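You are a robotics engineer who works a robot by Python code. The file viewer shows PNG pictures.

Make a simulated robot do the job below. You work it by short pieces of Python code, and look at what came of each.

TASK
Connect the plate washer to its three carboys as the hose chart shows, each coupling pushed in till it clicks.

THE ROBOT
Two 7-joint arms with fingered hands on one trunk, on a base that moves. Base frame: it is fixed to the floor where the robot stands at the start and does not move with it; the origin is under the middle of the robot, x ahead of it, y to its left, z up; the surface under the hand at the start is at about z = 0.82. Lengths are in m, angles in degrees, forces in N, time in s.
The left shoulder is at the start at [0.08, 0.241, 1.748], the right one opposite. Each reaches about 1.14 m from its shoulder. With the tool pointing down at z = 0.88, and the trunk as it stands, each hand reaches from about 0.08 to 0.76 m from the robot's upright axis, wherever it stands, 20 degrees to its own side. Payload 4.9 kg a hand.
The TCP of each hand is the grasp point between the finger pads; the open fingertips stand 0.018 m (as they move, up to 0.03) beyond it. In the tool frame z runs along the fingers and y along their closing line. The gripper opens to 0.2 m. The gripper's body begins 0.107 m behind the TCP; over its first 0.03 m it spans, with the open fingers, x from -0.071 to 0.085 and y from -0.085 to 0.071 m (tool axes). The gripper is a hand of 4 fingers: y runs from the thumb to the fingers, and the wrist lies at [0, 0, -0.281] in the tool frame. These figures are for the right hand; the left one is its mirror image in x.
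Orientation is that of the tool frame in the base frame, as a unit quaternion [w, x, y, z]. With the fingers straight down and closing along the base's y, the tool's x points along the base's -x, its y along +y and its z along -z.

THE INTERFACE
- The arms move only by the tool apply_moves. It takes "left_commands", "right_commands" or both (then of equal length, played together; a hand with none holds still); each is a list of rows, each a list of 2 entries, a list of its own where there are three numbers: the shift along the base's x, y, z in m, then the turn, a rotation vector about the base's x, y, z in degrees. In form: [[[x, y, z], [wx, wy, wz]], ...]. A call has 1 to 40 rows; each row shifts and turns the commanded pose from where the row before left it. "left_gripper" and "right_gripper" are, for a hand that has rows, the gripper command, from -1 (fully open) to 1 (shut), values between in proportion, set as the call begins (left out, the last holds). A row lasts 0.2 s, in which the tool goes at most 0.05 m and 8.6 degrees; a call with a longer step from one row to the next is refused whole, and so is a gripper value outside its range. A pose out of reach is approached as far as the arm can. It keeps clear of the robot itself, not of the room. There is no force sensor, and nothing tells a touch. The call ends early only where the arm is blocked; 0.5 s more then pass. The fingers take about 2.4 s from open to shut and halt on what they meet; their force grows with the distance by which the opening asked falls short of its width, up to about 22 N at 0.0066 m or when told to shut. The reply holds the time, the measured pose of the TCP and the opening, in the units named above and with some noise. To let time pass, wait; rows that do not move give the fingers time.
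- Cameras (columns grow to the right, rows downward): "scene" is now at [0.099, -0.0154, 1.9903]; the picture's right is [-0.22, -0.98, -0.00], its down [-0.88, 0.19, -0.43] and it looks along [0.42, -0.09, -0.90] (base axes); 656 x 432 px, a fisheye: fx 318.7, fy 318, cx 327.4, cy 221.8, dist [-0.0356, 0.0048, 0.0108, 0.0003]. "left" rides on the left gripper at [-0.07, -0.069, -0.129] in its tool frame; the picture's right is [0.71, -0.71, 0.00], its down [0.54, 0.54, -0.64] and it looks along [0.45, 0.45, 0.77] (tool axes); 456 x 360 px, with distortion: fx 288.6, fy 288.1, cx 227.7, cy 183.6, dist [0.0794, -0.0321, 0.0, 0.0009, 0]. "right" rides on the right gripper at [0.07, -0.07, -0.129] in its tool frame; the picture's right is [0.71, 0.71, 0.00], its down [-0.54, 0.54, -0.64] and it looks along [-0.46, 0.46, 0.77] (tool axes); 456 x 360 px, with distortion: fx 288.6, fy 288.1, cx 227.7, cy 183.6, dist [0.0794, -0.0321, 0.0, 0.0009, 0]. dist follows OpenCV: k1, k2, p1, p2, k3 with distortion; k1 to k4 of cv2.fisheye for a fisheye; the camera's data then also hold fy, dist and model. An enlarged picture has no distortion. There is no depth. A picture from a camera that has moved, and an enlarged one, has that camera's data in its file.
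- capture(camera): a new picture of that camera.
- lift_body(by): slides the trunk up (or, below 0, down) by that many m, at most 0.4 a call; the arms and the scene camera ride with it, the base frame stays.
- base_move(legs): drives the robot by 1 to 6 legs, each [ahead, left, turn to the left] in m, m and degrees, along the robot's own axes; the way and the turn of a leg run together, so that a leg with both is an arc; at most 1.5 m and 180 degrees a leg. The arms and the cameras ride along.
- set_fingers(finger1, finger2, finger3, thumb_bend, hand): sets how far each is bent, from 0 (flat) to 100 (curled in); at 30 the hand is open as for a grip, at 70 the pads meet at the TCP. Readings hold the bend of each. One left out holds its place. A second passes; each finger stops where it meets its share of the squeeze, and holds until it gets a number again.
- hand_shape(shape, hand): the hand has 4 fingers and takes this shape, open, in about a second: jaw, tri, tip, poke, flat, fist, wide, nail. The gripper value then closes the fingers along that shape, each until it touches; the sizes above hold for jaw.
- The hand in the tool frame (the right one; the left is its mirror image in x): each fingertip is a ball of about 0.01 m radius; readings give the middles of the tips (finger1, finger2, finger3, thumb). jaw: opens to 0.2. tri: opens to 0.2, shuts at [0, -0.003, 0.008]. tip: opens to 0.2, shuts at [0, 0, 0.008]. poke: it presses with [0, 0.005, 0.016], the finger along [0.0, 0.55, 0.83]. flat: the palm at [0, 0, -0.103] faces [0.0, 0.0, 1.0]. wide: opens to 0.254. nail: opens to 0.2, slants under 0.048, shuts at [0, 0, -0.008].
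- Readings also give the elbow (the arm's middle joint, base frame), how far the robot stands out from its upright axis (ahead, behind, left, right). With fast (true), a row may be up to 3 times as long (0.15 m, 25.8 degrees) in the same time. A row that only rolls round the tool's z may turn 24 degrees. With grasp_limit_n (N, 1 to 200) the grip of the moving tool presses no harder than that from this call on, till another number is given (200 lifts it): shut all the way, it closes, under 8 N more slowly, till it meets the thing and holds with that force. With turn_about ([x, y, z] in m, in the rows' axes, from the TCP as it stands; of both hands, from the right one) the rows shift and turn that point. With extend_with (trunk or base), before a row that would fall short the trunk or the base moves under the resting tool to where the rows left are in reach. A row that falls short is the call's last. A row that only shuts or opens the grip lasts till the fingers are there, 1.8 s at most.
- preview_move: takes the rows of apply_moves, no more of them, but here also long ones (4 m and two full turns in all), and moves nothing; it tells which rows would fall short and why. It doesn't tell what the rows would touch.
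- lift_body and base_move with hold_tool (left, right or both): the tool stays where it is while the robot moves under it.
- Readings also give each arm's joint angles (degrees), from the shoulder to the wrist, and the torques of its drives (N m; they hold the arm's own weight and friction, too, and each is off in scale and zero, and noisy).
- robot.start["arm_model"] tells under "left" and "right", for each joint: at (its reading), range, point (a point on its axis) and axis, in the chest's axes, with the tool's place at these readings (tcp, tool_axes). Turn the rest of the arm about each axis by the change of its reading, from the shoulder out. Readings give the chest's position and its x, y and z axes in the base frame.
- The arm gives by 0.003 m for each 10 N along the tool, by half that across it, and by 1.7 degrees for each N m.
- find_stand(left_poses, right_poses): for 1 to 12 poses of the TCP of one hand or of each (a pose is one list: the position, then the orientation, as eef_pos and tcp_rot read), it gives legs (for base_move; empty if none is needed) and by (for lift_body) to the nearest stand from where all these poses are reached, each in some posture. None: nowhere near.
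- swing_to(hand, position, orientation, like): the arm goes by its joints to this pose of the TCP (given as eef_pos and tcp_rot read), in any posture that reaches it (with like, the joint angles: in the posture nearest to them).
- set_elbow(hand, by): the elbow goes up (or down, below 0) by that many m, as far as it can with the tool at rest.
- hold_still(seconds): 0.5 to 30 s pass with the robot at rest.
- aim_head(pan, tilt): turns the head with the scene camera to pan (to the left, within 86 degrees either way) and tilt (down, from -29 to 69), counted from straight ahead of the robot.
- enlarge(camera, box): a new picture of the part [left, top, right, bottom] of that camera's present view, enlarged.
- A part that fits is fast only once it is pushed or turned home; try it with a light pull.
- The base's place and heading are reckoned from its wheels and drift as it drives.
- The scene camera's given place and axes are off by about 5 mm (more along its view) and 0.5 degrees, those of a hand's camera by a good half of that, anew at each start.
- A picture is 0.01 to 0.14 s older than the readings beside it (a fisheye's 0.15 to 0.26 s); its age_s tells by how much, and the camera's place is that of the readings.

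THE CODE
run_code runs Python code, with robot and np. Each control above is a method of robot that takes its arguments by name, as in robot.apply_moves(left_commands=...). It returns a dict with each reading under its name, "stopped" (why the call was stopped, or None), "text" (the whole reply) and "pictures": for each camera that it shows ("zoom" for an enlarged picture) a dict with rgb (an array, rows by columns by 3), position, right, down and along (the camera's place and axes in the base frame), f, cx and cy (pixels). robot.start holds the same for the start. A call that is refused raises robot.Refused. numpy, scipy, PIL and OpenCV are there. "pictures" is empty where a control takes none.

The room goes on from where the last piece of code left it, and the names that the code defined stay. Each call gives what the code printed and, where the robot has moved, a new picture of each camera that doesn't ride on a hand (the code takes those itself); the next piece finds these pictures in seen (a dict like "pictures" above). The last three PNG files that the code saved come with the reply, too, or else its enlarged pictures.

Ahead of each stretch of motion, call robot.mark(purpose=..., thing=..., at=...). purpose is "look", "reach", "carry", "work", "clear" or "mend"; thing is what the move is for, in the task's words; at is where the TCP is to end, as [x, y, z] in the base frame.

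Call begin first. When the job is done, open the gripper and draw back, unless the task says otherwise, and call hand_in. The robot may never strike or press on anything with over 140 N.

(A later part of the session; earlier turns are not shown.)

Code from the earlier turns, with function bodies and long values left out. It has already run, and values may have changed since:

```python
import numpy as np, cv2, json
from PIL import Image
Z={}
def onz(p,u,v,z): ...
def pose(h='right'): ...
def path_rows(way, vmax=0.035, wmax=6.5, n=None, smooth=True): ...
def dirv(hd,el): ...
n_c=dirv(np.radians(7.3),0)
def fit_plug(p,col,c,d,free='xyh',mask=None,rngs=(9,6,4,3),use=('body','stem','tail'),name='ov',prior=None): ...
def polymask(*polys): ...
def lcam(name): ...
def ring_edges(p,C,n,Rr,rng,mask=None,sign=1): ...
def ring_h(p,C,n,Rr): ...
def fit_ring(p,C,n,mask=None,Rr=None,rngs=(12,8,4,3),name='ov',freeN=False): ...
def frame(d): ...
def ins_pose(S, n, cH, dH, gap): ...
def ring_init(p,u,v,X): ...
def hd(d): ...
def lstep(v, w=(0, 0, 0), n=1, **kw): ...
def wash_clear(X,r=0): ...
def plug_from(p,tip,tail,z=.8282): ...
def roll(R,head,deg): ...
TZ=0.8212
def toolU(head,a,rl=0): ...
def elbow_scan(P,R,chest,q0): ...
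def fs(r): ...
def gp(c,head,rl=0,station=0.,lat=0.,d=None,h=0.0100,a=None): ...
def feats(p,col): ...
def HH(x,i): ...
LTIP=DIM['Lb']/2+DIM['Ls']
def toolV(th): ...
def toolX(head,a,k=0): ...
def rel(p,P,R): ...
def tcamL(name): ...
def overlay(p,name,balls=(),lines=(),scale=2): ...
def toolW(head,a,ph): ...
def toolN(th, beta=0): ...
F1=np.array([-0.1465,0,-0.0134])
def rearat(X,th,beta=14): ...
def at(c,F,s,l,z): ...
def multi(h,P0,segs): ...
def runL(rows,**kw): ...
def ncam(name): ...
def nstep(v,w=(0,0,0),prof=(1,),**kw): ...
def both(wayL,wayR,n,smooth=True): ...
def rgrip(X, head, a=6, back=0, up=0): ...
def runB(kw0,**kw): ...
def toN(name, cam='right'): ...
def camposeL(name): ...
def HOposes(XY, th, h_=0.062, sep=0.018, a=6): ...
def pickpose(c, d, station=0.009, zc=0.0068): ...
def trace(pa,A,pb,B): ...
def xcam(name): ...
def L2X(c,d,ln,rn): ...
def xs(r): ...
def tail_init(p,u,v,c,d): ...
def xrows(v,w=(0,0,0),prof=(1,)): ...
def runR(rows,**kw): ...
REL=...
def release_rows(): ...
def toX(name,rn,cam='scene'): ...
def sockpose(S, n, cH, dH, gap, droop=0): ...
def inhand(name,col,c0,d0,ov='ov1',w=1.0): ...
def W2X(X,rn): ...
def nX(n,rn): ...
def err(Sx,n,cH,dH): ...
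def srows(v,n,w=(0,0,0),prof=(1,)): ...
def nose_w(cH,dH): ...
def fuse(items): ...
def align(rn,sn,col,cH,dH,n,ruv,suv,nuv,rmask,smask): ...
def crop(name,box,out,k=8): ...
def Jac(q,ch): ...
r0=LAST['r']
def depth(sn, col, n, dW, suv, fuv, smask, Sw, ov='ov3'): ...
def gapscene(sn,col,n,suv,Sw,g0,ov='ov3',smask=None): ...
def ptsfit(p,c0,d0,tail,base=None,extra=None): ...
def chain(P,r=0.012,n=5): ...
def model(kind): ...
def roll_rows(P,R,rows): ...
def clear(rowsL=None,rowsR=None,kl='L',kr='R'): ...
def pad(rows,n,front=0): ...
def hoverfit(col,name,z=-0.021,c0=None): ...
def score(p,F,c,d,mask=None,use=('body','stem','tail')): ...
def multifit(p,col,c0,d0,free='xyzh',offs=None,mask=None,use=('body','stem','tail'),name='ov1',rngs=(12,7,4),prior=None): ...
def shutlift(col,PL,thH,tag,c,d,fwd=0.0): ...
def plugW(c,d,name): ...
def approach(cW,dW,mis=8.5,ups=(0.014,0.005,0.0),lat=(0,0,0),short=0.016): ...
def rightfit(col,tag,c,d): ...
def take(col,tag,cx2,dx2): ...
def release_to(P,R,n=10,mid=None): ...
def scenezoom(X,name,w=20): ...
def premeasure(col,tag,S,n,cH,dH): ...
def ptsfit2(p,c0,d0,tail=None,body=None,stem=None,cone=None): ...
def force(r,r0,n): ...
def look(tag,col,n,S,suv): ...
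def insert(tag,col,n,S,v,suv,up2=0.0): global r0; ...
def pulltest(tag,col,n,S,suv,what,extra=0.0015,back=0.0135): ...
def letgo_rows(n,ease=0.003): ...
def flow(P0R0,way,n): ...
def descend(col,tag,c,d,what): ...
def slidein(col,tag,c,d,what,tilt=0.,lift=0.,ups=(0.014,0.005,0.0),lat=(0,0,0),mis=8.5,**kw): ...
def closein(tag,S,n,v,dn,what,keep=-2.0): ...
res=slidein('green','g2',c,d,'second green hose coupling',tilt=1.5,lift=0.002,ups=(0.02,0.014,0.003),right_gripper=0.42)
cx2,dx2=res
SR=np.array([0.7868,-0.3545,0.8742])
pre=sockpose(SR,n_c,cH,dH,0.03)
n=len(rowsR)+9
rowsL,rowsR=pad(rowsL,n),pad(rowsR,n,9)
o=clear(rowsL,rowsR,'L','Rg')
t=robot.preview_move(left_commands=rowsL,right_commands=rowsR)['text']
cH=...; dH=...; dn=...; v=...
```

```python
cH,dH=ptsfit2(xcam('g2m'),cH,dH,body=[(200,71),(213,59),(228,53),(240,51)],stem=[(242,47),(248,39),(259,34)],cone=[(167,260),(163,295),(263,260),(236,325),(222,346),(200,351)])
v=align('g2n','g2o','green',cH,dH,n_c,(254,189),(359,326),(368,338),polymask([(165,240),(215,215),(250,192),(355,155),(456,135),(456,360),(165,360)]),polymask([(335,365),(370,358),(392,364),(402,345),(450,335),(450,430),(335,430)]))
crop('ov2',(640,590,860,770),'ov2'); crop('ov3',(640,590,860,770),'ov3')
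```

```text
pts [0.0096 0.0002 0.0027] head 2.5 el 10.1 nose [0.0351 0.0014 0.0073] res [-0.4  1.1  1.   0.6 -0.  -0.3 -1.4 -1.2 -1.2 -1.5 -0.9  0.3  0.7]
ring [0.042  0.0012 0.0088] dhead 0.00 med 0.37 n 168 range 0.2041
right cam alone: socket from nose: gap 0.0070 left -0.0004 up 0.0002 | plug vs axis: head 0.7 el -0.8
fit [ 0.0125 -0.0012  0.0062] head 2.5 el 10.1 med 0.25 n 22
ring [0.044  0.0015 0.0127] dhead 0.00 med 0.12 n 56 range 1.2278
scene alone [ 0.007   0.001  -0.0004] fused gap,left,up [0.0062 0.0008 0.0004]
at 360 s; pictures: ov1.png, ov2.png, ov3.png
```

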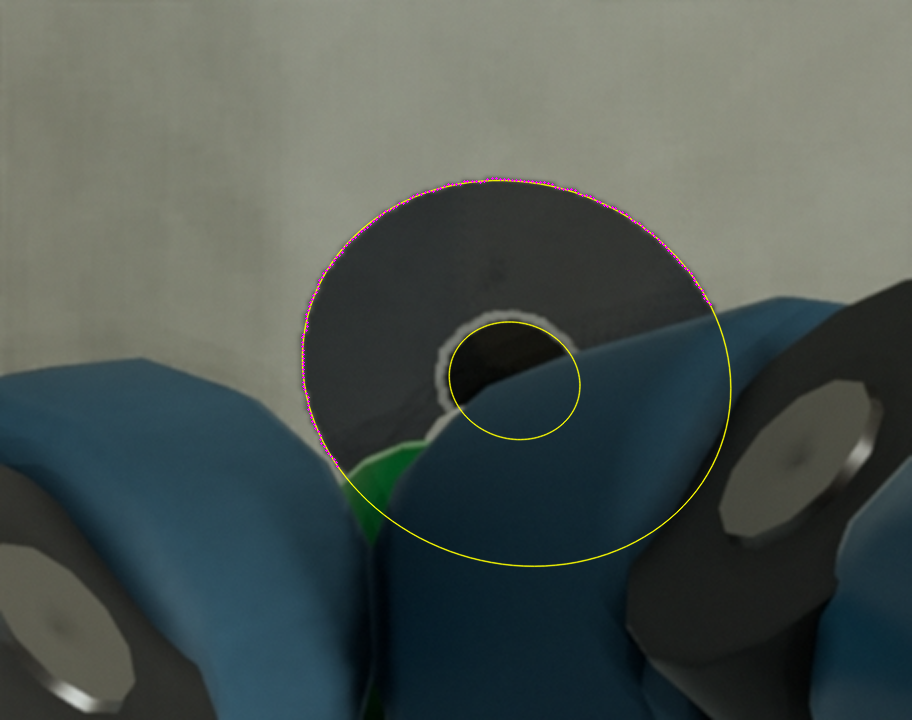

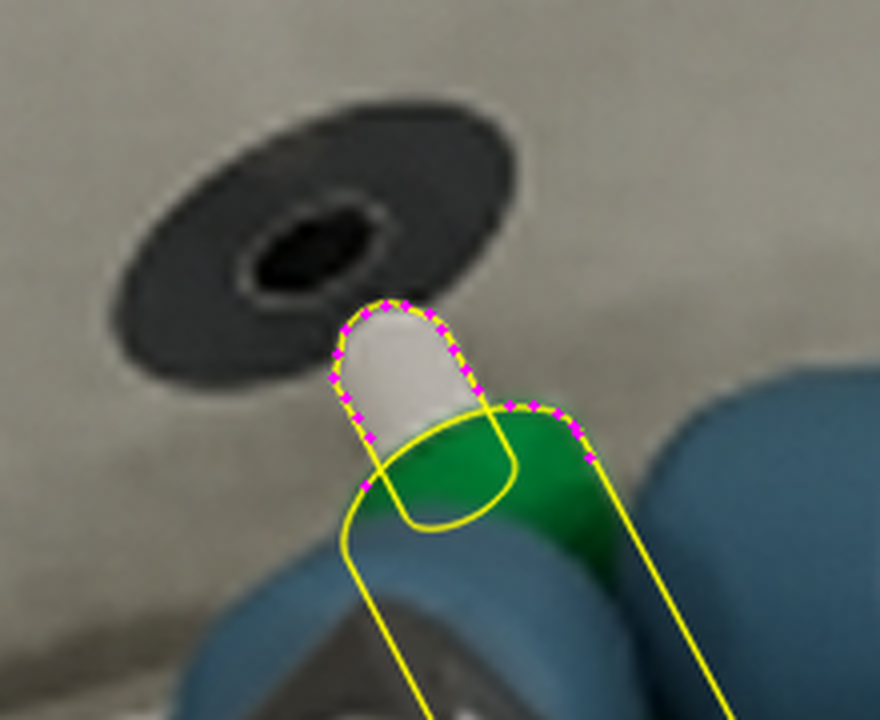

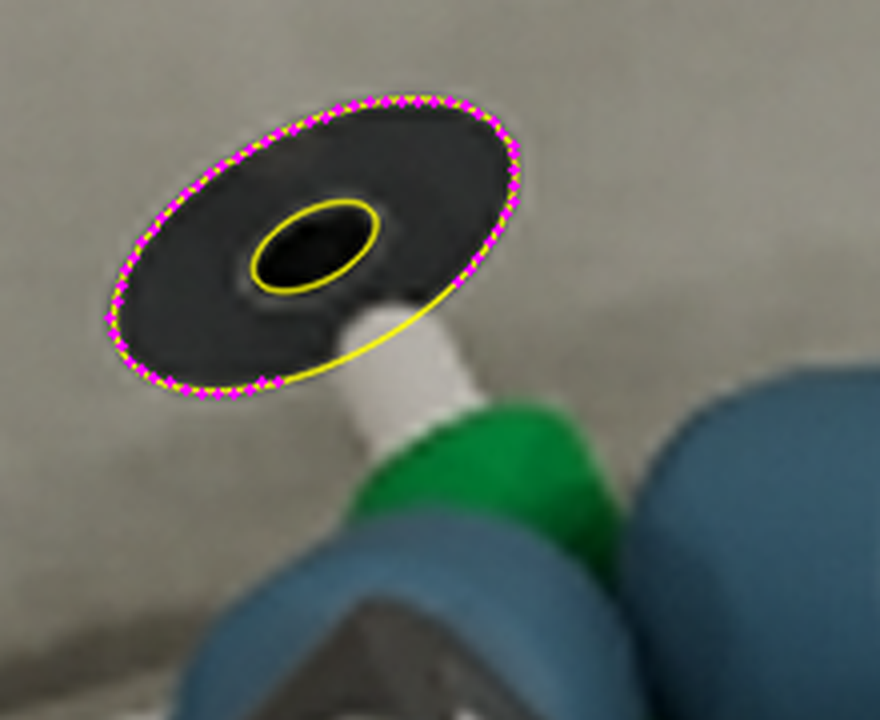

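```python
import inspect
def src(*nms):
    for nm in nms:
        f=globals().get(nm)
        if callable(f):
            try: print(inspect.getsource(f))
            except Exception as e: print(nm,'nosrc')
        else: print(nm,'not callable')
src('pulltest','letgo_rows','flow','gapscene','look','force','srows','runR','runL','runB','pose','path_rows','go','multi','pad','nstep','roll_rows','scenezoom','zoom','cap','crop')
```

```text
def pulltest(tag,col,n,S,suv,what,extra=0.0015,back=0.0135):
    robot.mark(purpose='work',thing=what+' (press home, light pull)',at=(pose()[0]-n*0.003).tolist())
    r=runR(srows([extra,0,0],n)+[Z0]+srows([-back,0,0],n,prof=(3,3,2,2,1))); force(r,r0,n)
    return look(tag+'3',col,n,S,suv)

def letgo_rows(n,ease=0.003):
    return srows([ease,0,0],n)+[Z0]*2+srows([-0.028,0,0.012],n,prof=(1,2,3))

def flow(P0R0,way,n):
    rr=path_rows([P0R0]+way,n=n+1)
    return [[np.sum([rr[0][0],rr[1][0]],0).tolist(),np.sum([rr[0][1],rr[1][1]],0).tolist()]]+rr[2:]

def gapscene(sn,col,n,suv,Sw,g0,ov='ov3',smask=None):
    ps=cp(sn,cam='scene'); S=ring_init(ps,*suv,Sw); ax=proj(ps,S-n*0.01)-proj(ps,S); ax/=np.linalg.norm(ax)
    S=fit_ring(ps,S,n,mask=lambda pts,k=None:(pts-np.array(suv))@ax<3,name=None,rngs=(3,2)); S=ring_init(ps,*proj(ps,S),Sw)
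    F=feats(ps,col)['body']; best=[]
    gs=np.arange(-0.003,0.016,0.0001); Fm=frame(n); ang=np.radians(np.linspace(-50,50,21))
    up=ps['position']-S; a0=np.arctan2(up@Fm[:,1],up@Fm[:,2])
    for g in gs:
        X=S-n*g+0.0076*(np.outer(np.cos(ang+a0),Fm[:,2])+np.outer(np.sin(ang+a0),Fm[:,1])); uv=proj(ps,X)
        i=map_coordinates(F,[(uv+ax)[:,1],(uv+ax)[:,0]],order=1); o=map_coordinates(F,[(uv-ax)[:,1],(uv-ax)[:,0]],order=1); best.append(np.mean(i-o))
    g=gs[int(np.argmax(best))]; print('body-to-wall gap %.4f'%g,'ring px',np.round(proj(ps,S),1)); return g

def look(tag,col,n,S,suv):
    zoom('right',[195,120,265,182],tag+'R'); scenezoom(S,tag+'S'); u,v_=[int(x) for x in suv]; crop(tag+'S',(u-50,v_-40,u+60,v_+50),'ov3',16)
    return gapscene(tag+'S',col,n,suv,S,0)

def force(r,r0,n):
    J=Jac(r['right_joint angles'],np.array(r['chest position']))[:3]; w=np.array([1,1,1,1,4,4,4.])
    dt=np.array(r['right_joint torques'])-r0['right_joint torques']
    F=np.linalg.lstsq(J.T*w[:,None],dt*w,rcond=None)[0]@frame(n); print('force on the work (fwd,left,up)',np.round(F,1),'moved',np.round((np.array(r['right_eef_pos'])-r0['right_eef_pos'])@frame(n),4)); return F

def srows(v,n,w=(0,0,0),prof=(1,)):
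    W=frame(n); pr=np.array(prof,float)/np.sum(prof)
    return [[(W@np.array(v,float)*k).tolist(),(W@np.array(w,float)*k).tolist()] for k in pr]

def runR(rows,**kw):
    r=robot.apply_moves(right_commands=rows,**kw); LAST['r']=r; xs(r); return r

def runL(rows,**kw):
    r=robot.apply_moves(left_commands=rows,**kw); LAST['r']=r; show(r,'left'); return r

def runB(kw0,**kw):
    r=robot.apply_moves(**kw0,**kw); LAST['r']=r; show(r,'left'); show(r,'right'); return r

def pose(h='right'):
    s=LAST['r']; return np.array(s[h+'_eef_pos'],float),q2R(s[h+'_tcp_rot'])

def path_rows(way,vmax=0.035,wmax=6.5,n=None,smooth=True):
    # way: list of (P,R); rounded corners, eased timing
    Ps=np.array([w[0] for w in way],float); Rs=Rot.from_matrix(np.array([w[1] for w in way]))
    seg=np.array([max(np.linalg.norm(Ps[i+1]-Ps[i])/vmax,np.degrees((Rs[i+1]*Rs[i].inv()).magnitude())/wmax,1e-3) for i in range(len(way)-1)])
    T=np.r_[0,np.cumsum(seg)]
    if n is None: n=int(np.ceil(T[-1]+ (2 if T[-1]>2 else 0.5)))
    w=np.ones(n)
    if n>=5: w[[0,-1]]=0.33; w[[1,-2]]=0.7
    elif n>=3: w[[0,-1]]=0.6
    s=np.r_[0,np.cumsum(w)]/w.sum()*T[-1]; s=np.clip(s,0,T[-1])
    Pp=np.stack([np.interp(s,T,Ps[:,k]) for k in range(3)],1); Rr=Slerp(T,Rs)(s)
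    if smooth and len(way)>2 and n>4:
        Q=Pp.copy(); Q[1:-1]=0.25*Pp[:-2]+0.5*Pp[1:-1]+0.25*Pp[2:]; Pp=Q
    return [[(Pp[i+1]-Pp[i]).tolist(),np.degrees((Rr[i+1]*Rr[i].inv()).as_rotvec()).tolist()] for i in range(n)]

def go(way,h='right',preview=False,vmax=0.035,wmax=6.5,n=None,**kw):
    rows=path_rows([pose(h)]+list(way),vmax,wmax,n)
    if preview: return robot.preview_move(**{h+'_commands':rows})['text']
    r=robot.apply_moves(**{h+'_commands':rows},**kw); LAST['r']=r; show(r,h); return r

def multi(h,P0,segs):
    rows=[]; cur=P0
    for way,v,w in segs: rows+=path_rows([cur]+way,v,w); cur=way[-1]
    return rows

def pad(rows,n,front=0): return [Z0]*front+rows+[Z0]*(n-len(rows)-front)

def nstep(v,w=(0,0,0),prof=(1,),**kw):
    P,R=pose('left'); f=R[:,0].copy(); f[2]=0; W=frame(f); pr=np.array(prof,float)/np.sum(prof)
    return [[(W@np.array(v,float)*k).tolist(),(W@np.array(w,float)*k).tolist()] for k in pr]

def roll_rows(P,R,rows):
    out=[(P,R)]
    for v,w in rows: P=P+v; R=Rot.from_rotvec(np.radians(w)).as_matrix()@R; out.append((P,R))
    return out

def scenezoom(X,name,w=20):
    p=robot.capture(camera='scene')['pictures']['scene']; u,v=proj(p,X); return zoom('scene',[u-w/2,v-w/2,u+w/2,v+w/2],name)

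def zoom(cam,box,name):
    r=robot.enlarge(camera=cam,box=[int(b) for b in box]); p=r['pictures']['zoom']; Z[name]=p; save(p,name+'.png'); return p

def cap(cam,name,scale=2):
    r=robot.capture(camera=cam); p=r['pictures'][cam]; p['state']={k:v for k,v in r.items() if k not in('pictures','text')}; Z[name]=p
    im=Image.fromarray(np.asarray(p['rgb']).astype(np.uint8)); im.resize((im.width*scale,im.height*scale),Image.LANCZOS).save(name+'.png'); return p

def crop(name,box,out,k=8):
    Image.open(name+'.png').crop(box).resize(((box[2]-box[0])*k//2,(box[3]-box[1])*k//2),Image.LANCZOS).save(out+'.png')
at 360 s; pictures: none, as the robot has not moved
```

```python
robot.mark(purpose='work',thing='green coupling into the RINSE carboy socket',at=(pose()[0]+n_c*0.027).tolist())
g=insert('g2p','green',n_c,SR,np.array([0.0065,0.0008,0.0004]),(359,326),up2=0.001)
```

```text
t 361.1 [68.0, 67.0, 68.0, 69.0] tips [[0.0001, 0.0099, 0.0096], [0.0016, -0.0102, 0.0112], [0.0003, -0.0103, -0.0101], [0.0009, 0.01, -0.009]] open 0.0075 TCP [0.7461, -0.3592, 0.8761] tau [-0.34, 11.61, -0.91, 14.45, 0.71, 1.61, 0.12] 
force on the work (fwd,left,up) [ 8.6 -1.2 -0.2] moved [0.0103 0.0012 0.0001]
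ring [ 0.7866 -0.3534  0.8804] dhead 0.00 med 0.12 n 38 range 1.2241
body-to-wall gap 0.0098 ring px [358.7 325.3]
t 362.7 [69.0, 68.0, 68.0, 68.0] tips [[-0.0008, 0.0096, 0.0098], [0.0004, -0.0104, 0.0122], [0.0009, -0.0103, -0.0097], [-0.0005, 0.0096, -0.0098]] open 0.0079 TCP [0.7563, -0.3576, 0.8754] tau [-2.26, 16.01, -1.35, 16.64, 0.51, 2.04, 0.17] 
force on the work (fwd,left,up) [22.4 -1.7 -1.6] moved [ 0.0207  0.0015 -0.0006]
ring [ 0.7741 -0.3481  0.8982] dhead 0.00 med 0.08 n 26 range 1.2033
body-to-wall gap -0.0002 ring px [356.8 331.5]
at 363 s; pictures: scene, g2p2R.png, g2p2S.png, ov3.png
```

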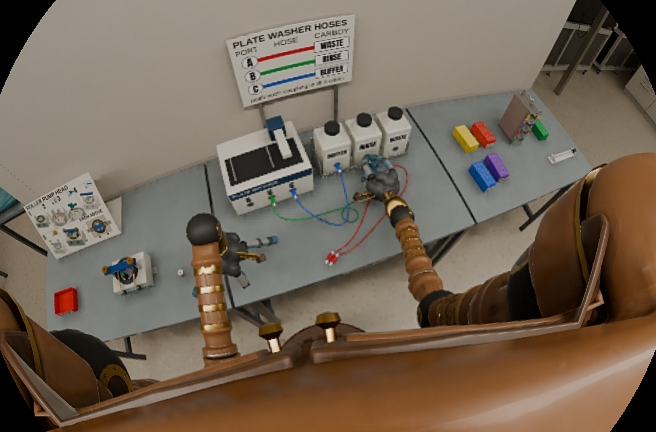

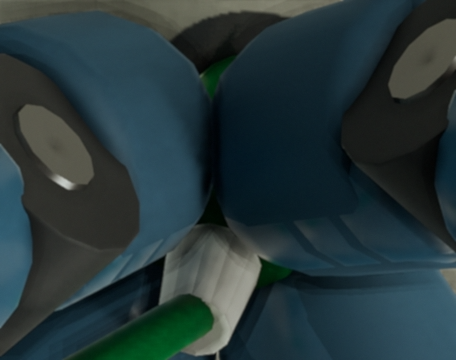

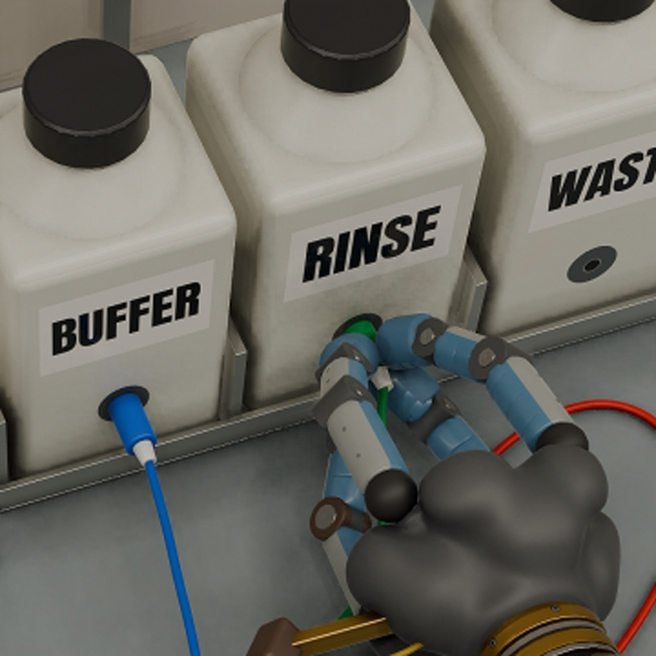

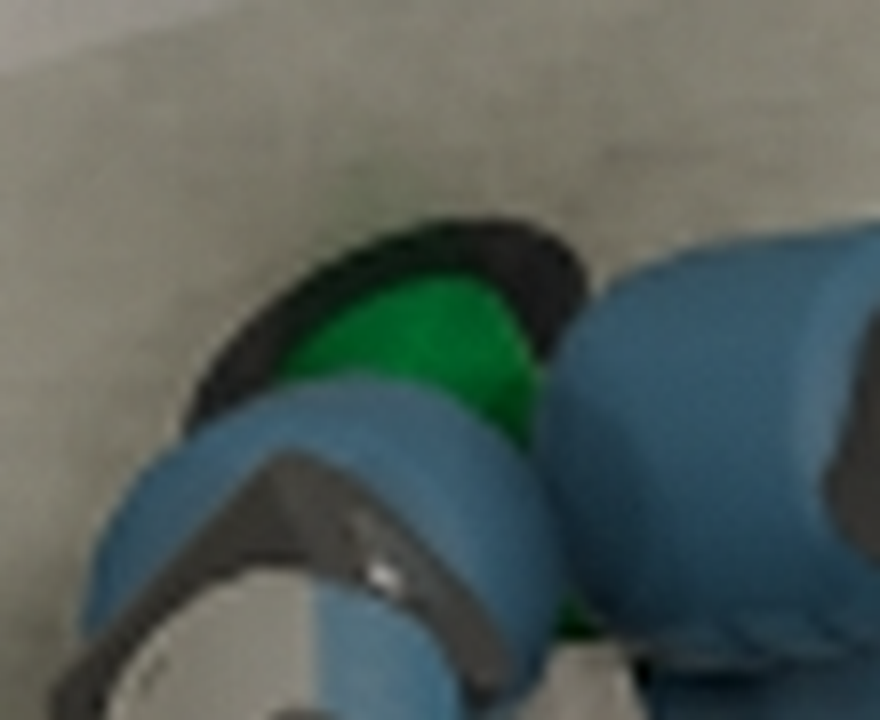

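```python
g=pulltest('g2p','green',n_c,SR,(359,326),'green coupling in RINSE',extra=0.0012,back=0.0132)
```

```text
t 364.5 [69.0, 68.0, 68.0, 69.0] tips [[-0.0008, 0.0096, 0.0098], [0.0004, -0.0104, 0.0122], [0.0009, -0.0103, -0.0097], [-0.0005, 0.0096, -0.0098]] open 0.0079 TCP [0.7519, -0.3571, 0.8765] tau [0.25, 10.37, 0.19, 14.26, 0.8, 2.06, 0.09] 
force on the work (fwd,left,up) [-0.2 -0.5  3.3] moved [0.0164 0.0025 0.0005]
ring [ 0.7856 -0.3535  0.8803] dhead 0.00 med 0.09 n 35 range 1.2222
body-to-wall gap -0.0002 ring px [361.1 327.7]
at 364 s; pictures: scene, g2p3R.png, g2p3S.png, ov3.png
```

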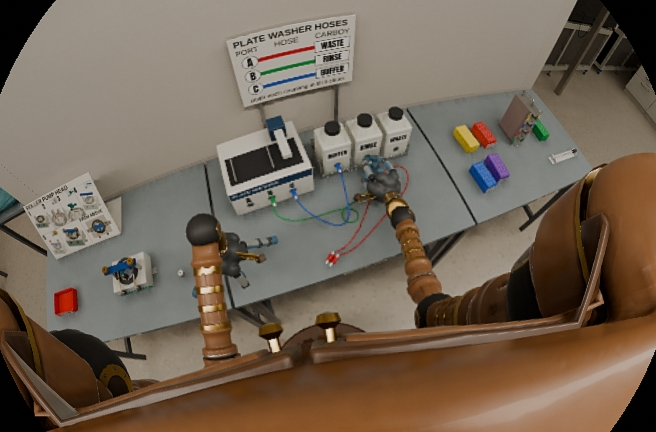

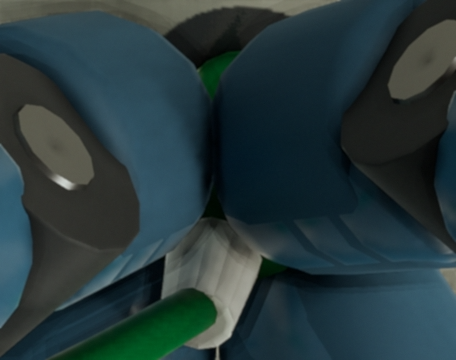

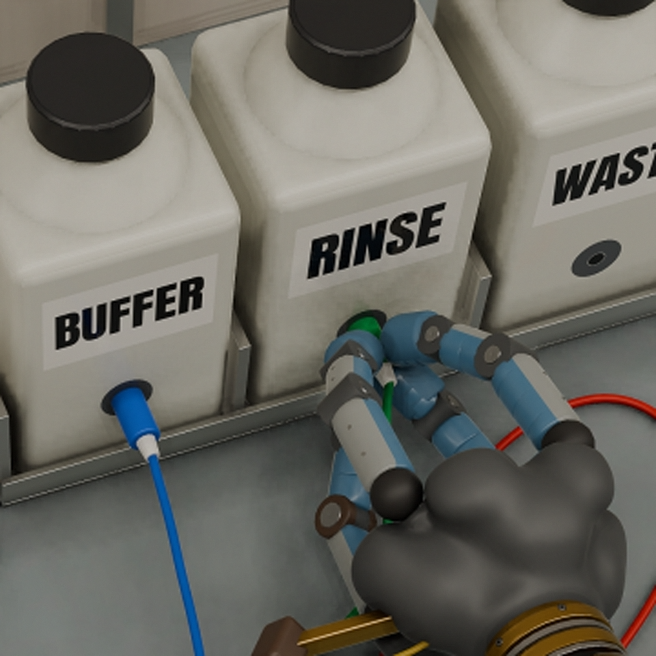

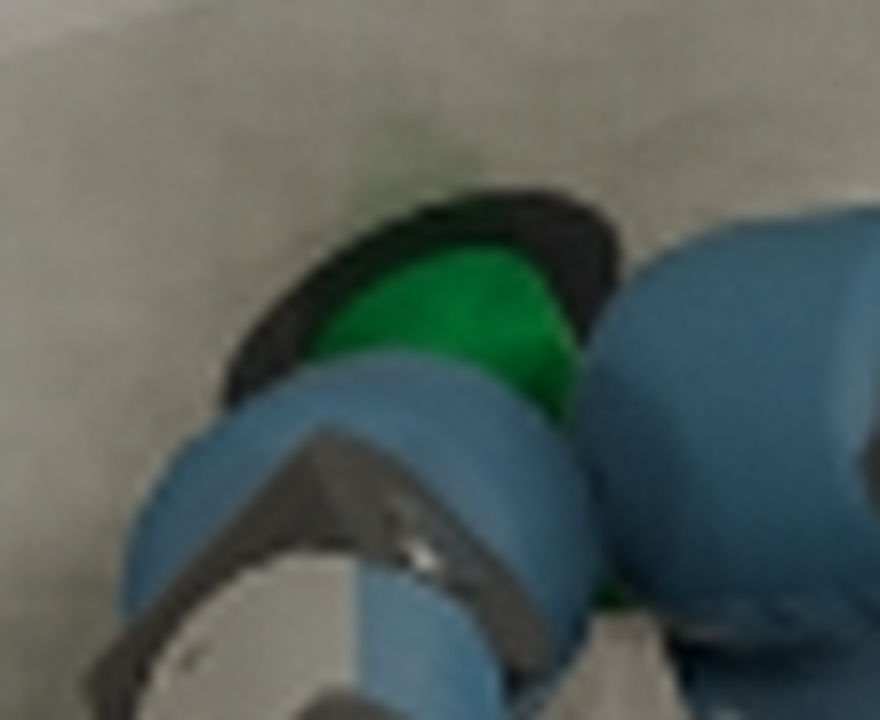

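```python
r=runR(srows([-0.0028,0,0],n_c,prof=(1,1))); force(r,r0,n_c)
g=look('g2p4','green',n_c,SR,(361,327))
```

```text
t 365.1 [69.0, 68.0, 68.0, 69.0] tips [[-0.0008, 0.0096, 0.0098], [0.0004, -0.0104, 0.0122], [0.0009, -0.0103, -0.0097], [-0.0005, 0.0096, -0.0098]] open 0.0078 TCP [0.7512, -0.3577, 0.8779] tau [2.04, 9.61, 1.36, 13.95, 0.84, 2.01, 0.16] 
force on the work (fwd,left,up) [-7.8 -1.   5.4] moved [0.0156 0.002  0.0019]
ring [ 0.7877 -0.3546  0.875 ] dhead 0.00 med 0.07 n 34 range 1.2273
body-to-wall gap -0.0001 ring px [361.3 330.5]
at 365 s; pictures: scene, g2p4R.png, g2p4S.png, ov3.png
```

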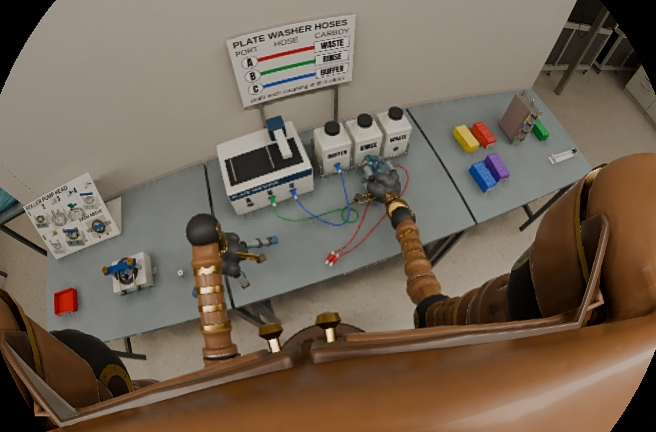

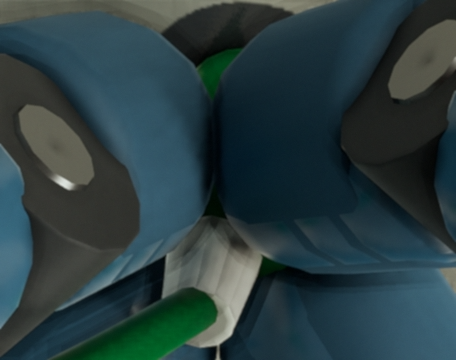

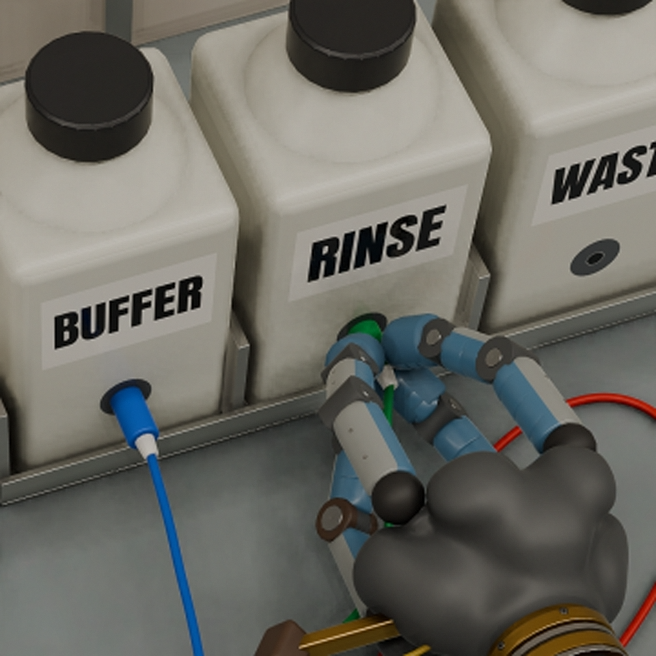

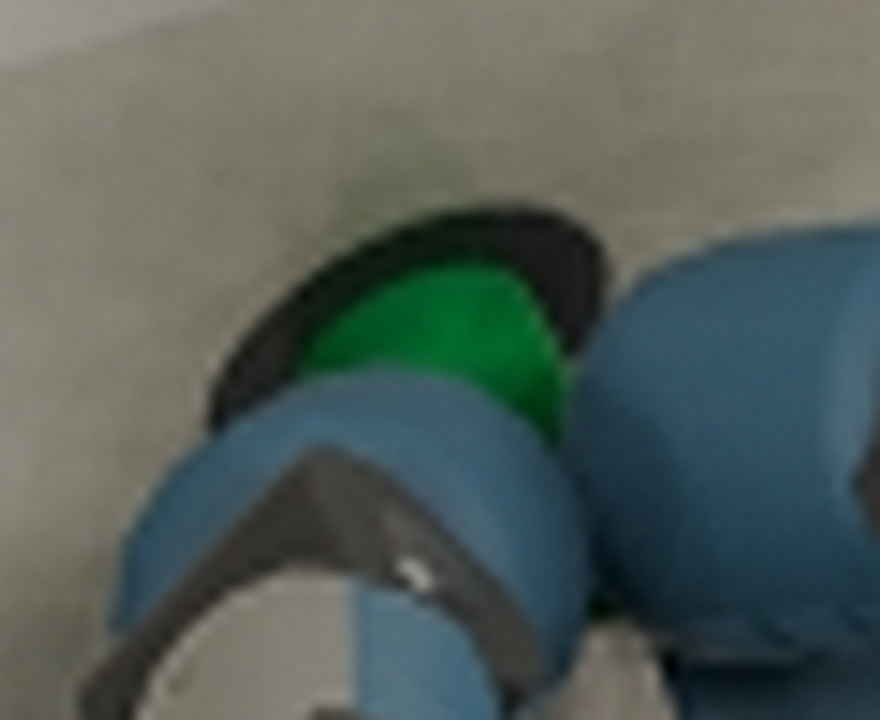

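```python
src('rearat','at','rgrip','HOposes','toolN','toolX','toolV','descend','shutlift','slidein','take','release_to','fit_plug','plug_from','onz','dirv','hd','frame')
p=scenezoom(np.array([0.43,-0.14,TZ]),'r0a',w=40)
p=scenezoom(np.array([0.56,-0.25,TZ]),'r0b',w=150)
```

```text
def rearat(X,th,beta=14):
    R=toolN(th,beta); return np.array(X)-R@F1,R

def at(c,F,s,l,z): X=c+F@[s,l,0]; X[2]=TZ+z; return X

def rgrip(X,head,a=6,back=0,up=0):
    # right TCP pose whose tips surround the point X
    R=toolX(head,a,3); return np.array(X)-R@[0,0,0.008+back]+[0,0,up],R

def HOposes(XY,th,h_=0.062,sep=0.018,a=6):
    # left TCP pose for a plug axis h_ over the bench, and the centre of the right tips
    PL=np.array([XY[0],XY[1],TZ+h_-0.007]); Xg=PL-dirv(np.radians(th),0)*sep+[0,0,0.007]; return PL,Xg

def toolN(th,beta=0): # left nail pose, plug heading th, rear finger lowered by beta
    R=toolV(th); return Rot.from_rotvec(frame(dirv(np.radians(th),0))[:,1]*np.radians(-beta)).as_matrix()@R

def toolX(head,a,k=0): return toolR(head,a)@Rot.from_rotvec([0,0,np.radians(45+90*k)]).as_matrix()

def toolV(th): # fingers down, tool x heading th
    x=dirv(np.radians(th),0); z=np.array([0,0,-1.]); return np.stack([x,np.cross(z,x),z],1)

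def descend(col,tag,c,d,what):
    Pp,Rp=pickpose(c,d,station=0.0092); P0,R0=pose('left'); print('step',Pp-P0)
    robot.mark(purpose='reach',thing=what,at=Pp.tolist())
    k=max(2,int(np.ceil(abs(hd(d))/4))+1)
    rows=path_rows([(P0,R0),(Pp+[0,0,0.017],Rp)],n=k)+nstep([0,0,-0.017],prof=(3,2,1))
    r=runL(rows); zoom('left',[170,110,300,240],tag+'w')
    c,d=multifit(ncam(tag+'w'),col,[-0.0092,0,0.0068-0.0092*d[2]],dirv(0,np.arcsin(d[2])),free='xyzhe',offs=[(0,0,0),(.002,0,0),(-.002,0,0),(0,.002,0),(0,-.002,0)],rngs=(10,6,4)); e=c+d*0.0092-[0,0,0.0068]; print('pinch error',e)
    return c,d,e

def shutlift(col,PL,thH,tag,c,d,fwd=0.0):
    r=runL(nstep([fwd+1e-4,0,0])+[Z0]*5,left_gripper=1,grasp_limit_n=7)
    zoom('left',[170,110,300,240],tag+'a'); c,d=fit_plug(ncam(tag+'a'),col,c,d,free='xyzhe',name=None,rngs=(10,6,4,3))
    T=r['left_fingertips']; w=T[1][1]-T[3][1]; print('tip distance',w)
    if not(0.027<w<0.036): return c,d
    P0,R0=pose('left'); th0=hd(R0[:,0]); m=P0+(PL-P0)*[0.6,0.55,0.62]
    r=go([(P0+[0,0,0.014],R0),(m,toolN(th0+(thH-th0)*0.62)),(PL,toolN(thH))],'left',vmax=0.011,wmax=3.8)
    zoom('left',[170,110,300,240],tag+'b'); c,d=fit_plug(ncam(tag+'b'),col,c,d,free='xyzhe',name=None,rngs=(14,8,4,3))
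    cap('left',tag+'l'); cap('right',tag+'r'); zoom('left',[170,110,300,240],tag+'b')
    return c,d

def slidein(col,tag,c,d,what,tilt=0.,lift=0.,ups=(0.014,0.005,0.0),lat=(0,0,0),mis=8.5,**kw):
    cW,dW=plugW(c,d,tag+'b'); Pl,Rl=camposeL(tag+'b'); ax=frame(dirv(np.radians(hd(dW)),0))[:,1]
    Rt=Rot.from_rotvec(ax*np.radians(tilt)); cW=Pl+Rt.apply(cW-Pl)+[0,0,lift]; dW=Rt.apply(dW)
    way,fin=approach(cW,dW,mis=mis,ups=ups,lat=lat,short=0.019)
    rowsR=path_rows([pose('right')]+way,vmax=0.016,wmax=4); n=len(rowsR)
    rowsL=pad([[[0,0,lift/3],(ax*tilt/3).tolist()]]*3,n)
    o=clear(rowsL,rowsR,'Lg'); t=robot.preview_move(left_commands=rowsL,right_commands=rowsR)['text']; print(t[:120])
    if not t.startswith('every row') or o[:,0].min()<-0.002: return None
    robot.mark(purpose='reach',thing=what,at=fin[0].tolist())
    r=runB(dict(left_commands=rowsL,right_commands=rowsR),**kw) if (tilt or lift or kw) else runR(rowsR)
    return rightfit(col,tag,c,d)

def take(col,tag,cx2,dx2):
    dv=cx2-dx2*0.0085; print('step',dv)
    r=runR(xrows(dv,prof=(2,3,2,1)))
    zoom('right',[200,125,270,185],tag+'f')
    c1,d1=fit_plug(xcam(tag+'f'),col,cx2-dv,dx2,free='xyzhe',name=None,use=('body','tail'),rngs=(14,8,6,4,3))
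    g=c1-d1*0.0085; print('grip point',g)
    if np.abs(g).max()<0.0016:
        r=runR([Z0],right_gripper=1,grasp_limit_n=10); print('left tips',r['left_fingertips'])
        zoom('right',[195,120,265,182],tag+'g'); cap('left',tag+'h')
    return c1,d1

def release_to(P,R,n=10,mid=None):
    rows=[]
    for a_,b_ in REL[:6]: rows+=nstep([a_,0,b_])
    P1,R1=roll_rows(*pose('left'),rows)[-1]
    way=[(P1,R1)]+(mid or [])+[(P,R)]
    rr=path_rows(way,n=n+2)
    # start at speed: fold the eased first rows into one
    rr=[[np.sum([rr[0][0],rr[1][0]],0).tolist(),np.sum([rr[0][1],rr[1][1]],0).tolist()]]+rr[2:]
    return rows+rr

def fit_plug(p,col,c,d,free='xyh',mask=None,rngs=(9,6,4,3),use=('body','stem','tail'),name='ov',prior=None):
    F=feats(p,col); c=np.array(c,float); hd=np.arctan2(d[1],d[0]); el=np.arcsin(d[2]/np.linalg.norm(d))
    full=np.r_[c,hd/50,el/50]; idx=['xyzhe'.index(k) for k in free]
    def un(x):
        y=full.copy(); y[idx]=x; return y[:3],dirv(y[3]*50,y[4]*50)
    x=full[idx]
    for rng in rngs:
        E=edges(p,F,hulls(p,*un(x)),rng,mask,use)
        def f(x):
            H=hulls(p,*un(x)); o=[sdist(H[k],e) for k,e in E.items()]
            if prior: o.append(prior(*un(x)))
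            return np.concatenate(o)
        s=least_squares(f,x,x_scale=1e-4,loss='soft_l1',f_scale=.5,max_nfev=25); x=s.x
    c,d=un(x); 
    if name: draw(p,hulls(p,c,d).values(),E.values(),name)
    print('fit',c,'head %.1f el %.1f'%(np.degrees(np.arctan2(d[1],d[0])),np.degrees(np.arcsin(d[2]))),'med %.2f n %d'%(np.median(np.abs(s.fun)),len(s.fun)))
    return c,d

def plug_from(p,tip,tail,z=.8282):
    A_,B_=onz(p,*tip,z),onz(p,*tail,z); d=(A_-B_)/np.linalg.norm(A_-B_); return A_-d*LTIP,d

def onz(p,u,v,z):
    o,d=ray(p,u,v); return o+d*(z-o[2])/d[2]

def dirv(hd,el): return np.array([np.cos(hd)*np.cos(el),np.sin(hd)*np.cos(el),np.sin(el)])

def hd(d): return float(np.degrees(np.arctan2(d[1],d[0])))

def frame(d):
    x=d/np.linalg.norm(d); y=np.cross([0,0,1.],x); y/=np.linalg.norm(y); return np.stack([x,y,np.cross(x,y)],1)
at 365 s; pictures: r0a.png, r0b.png
```

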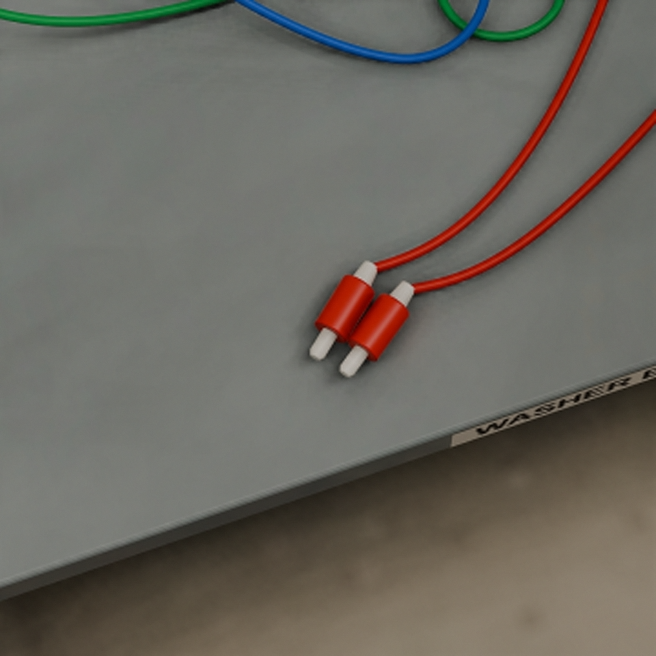

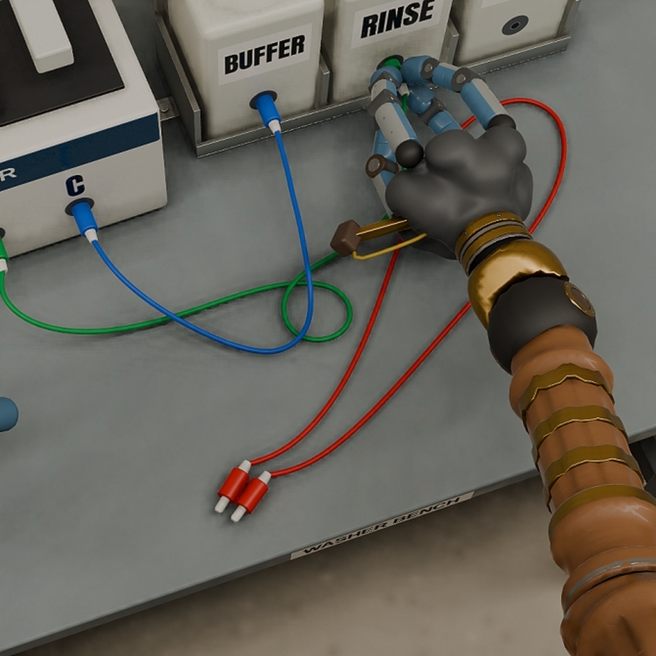

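```python
p=Z['r0a']
c1,d1=plug_from(p,(315,358),(369,263)); c1,d1=fit_plug(p,'red',c1,d1,name='ov',use=('stem','tail'))
c2,d2=plug_from(p,(345,376),(407,283)); c2,d2=fit_plug(p,'red',c2,d2,name='ov2',use=('stem','tail'))
pb=Z['r0b']
legs={'r1':[(252,462),(290,445),(330,405),(365,335),(385,280),(396,252),(468,122),(500,103),(530,101)],'r2':[(272,474),(310,462),(350,432),(400,382),(440,338),(470,305),(540,215),(560,170),(564,135),(550,110)]}
for k,v_ in legs.items(): print(k,[np.round(onz(pb,u,w,TZ+0.002)[:2],3).tolist() for u,w in v_])
print('edge',[np.round(onz(pb,u,w,TZ)[:2],3).tolist() for u,w in [(0,640),(150,595),(290,552),(470,492),(640,430)]])
print('green',[np.round(onz(pb,u,w,TZ+0.002)[:2],3).tolist() for u,w in [(80,331),(170,318),(300,284),(350,315),(320,340),(286,305),(320,263)]])
print('blue',[np.round(onz(pb,u,w,TZ+0.004)[:2],3).tolist() for u,w in [(170,316),(220,342),(265,352),(300,338),(310,300)]])
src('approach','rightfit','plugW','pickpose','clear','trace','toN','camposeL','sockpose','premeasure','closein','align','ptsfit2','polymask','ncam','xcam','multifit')
print(F1,LTIP,REL)
```

```text
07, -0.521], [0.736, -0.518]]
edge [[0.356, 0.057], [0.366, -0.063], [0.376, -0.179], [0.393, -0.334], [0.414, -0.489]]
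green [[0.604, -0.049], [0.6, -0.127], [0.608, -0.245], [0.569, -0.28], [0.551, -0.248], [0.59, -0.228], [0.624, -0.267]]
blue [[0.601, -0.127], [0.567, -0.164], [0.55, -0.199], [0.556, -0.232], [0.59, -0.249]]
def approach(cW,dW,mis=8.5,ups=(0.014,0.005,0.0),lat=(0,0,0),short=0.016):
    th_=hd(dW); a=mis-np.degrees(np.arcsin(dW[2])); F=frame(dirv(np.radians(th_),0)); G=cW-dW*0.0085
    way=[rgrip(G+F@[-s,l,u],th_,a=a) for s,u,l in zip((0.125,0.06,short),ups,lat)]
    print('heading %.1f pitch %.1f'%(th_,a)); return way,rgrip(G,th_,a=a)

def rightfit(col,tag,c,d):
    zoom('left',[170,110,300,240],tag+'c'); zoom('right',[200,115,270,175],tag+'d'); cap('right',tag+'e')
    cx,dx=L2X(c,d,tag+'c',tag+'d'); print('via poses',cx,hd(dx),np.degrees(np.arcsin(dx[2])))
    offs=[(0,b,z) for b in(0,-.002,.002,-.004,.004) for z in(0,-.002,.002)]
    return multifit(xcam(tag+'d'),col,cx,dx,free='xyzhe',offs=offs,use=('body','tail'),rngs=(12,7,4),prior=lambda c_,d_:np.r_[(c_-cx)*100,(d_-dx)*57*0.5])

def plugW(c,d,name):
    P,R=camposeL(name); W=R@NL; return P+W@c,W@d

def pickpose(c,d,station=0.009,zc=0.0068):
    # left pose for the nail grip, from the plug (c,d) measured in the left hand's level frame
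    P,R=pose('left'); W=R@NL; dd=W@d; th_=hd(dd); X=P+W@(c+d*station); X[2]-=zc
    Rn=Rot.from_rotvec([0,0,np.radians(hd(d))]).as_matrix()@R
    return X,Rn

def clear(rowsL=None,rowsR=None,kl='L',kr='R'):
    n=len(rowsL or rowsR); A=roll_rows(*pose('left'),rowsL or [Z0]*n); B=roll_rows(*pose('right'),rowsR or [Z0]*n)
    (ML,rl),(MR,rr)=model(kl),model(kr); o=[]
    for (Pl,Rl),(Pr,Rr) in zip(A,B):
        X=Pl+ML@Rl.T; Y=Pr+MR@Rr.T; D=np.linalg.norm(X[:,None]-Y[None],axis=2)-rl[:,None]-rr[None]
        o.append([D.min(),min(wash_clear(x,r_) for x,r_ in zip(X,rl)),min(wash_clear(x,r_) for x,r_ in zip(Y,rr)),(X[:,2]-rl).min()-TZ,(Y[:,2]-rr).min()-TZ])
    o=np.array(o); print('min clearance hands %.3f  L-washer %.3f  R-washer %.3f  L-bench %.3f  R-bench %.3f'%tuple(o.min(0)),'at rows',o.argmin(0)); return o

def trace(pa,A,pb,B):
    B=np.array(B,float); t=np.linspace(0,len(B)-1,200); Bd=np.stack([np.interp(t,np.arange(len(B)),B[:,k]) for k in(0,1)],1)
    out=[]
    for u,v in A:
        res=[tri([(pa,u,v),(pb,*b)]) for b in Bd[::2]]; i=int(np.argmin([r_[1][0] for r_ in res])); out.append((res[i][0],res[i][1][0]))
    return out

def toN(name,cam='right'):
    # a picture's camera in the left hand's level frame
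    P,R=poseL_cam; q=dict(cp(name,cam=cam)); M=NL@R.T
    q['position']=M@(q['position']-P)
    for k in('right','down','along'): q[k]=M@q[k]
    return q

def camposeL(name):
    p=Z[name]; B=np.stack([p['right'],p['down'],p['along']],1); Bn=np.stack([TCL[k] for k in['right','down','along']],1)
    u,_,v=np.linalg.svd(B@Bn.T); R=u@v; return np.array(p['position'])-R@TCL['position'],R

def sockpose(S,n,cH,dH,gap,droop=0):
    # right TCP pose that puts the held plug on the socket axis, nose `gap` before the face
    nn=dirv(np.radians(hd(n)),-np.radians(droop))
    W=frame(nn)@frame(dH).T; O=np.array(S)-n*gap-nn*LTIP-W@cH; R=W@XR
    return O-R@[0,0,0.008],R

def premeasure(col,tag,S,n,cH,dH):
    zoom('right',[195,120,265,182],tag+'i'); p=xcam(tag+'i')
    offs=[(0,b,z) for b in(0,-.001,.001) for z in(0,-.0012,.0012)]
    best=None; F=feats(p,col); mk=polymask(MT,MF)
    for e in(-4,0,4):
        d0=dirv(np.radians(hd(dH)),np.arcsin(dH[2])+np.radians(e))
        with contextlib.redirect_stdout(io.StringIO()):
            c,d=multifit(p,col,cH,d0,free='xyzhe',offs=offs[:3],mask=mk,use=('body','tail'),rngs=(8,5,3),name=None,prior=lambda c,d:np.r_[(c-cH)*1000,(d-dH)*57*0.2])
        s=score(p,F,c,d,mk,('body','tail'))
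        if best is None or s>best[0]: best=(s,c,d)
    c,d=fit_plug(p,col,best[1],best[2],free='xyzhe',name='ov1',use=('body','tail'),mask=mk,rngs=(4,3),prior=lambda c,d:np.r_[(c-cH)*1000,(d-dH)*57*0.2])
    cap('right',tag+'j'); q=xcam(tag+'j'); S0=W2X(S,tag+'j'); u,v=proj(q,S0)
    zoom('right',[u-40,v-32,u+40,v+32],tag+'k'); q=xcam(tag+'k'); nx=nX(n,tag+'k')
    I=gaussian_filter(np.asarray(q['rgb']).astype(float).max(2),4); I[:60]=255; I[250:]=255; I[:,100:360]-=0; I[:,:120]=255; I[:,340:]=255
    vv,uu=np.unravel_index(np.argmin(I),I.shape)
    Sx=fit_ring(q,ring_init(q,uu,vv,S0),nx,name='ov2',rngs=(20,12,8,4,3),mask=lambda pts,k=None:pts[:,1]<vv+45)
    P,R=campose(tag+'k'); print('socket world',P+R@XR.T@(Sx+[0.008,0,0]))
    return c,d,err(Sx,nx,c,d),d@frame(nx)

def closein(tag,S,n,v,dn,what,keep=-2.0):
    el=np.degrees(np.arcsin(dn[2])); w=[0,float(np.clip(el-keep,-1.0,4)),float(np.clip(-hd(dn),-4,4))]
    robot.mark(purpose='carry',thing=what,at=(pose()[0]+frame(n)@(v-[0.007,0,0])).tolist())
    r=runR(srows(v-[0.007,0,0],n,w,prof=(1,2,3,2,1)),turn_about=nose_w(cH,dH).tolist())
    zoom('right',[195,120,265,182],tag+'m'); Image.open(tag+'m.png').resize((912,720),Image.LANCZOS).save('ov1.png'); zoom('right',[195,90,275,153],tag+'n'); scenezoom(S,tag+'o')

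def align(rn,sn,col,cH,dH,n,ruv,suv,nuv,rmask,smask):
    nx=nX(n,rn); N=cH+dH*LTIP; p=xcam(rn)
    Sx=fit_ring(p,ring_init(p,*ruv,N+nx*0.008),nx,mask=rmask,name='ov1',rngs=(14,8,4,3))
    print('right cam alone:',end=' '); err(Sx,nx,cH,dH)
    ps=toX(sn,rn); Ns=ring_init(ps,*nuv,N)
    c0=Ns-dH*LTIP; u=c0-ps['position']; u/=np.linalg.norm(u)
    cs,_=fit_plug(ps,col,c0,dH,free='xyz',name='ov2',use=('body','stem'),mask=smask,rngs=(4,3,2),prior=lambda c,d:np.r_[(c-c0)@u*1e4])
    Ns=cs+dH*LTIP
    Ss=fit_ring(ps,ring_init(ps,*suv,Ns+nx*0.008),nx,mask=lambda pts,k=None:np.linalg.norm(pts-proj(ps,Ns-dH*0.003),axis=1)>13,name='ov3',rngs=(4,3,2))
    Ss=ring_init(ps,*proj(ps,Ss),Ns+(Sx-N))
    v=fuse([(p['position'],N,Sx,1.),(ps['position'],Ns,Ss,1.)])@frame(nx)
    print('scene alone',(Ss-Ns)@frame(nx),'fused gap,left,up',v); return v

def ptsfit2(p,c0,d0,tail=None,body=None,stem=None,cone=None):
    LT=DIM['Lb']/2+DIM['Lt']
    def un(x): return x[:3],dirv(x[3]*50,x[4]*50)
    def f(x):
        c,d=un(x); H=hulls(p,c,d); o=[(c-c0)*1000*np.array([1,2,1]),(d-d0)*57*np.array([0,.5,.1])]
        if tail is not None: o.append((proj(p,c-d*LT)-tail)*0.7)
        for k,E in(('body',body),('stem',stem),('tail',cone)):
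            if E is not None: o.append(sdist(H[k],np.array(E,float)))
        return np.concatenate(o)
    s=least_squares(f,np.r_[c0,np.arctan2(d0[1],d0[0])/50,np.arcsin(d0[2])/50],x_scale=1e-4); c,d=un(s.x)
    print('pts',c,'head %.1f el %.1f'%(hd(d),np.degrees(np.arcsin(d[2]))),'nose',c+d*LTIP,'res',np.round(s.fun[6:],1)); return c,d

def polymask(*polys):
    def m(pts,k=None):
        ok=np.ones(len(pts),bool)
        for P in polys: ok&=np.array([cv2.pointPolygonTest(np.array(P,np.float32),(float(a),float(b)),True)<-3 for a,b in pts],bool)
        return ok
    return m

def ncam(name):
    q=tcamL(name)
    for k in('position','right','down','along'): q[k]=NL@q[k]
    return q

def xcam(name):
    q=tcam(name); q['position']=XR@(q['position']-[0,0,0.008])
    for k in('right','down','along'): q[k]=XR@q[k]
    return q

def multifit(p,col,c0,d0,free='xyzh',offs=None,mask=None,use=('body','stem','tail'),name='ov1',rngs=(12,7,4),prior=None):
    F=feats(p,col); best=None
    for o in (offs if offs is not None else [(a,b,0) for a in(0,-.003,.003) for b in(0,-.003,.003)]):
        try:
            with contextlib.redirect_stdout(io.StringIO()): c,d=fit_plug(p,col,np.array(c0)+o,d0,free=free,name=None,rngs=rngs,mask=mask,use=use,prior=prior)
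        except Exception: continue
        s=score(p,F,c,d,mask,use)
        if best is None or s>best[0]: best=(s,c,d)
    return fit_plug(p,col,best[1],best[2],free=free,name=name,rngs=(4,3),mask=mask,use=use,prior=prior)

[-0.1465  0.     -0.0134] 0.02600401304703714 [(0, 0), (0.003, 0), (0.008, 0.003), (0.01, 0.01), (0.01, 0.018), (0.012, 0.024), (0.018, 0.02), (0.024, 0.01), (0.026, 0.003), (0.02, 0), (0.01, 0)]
at 365 s; pictures: ov.png, ov2.png
```

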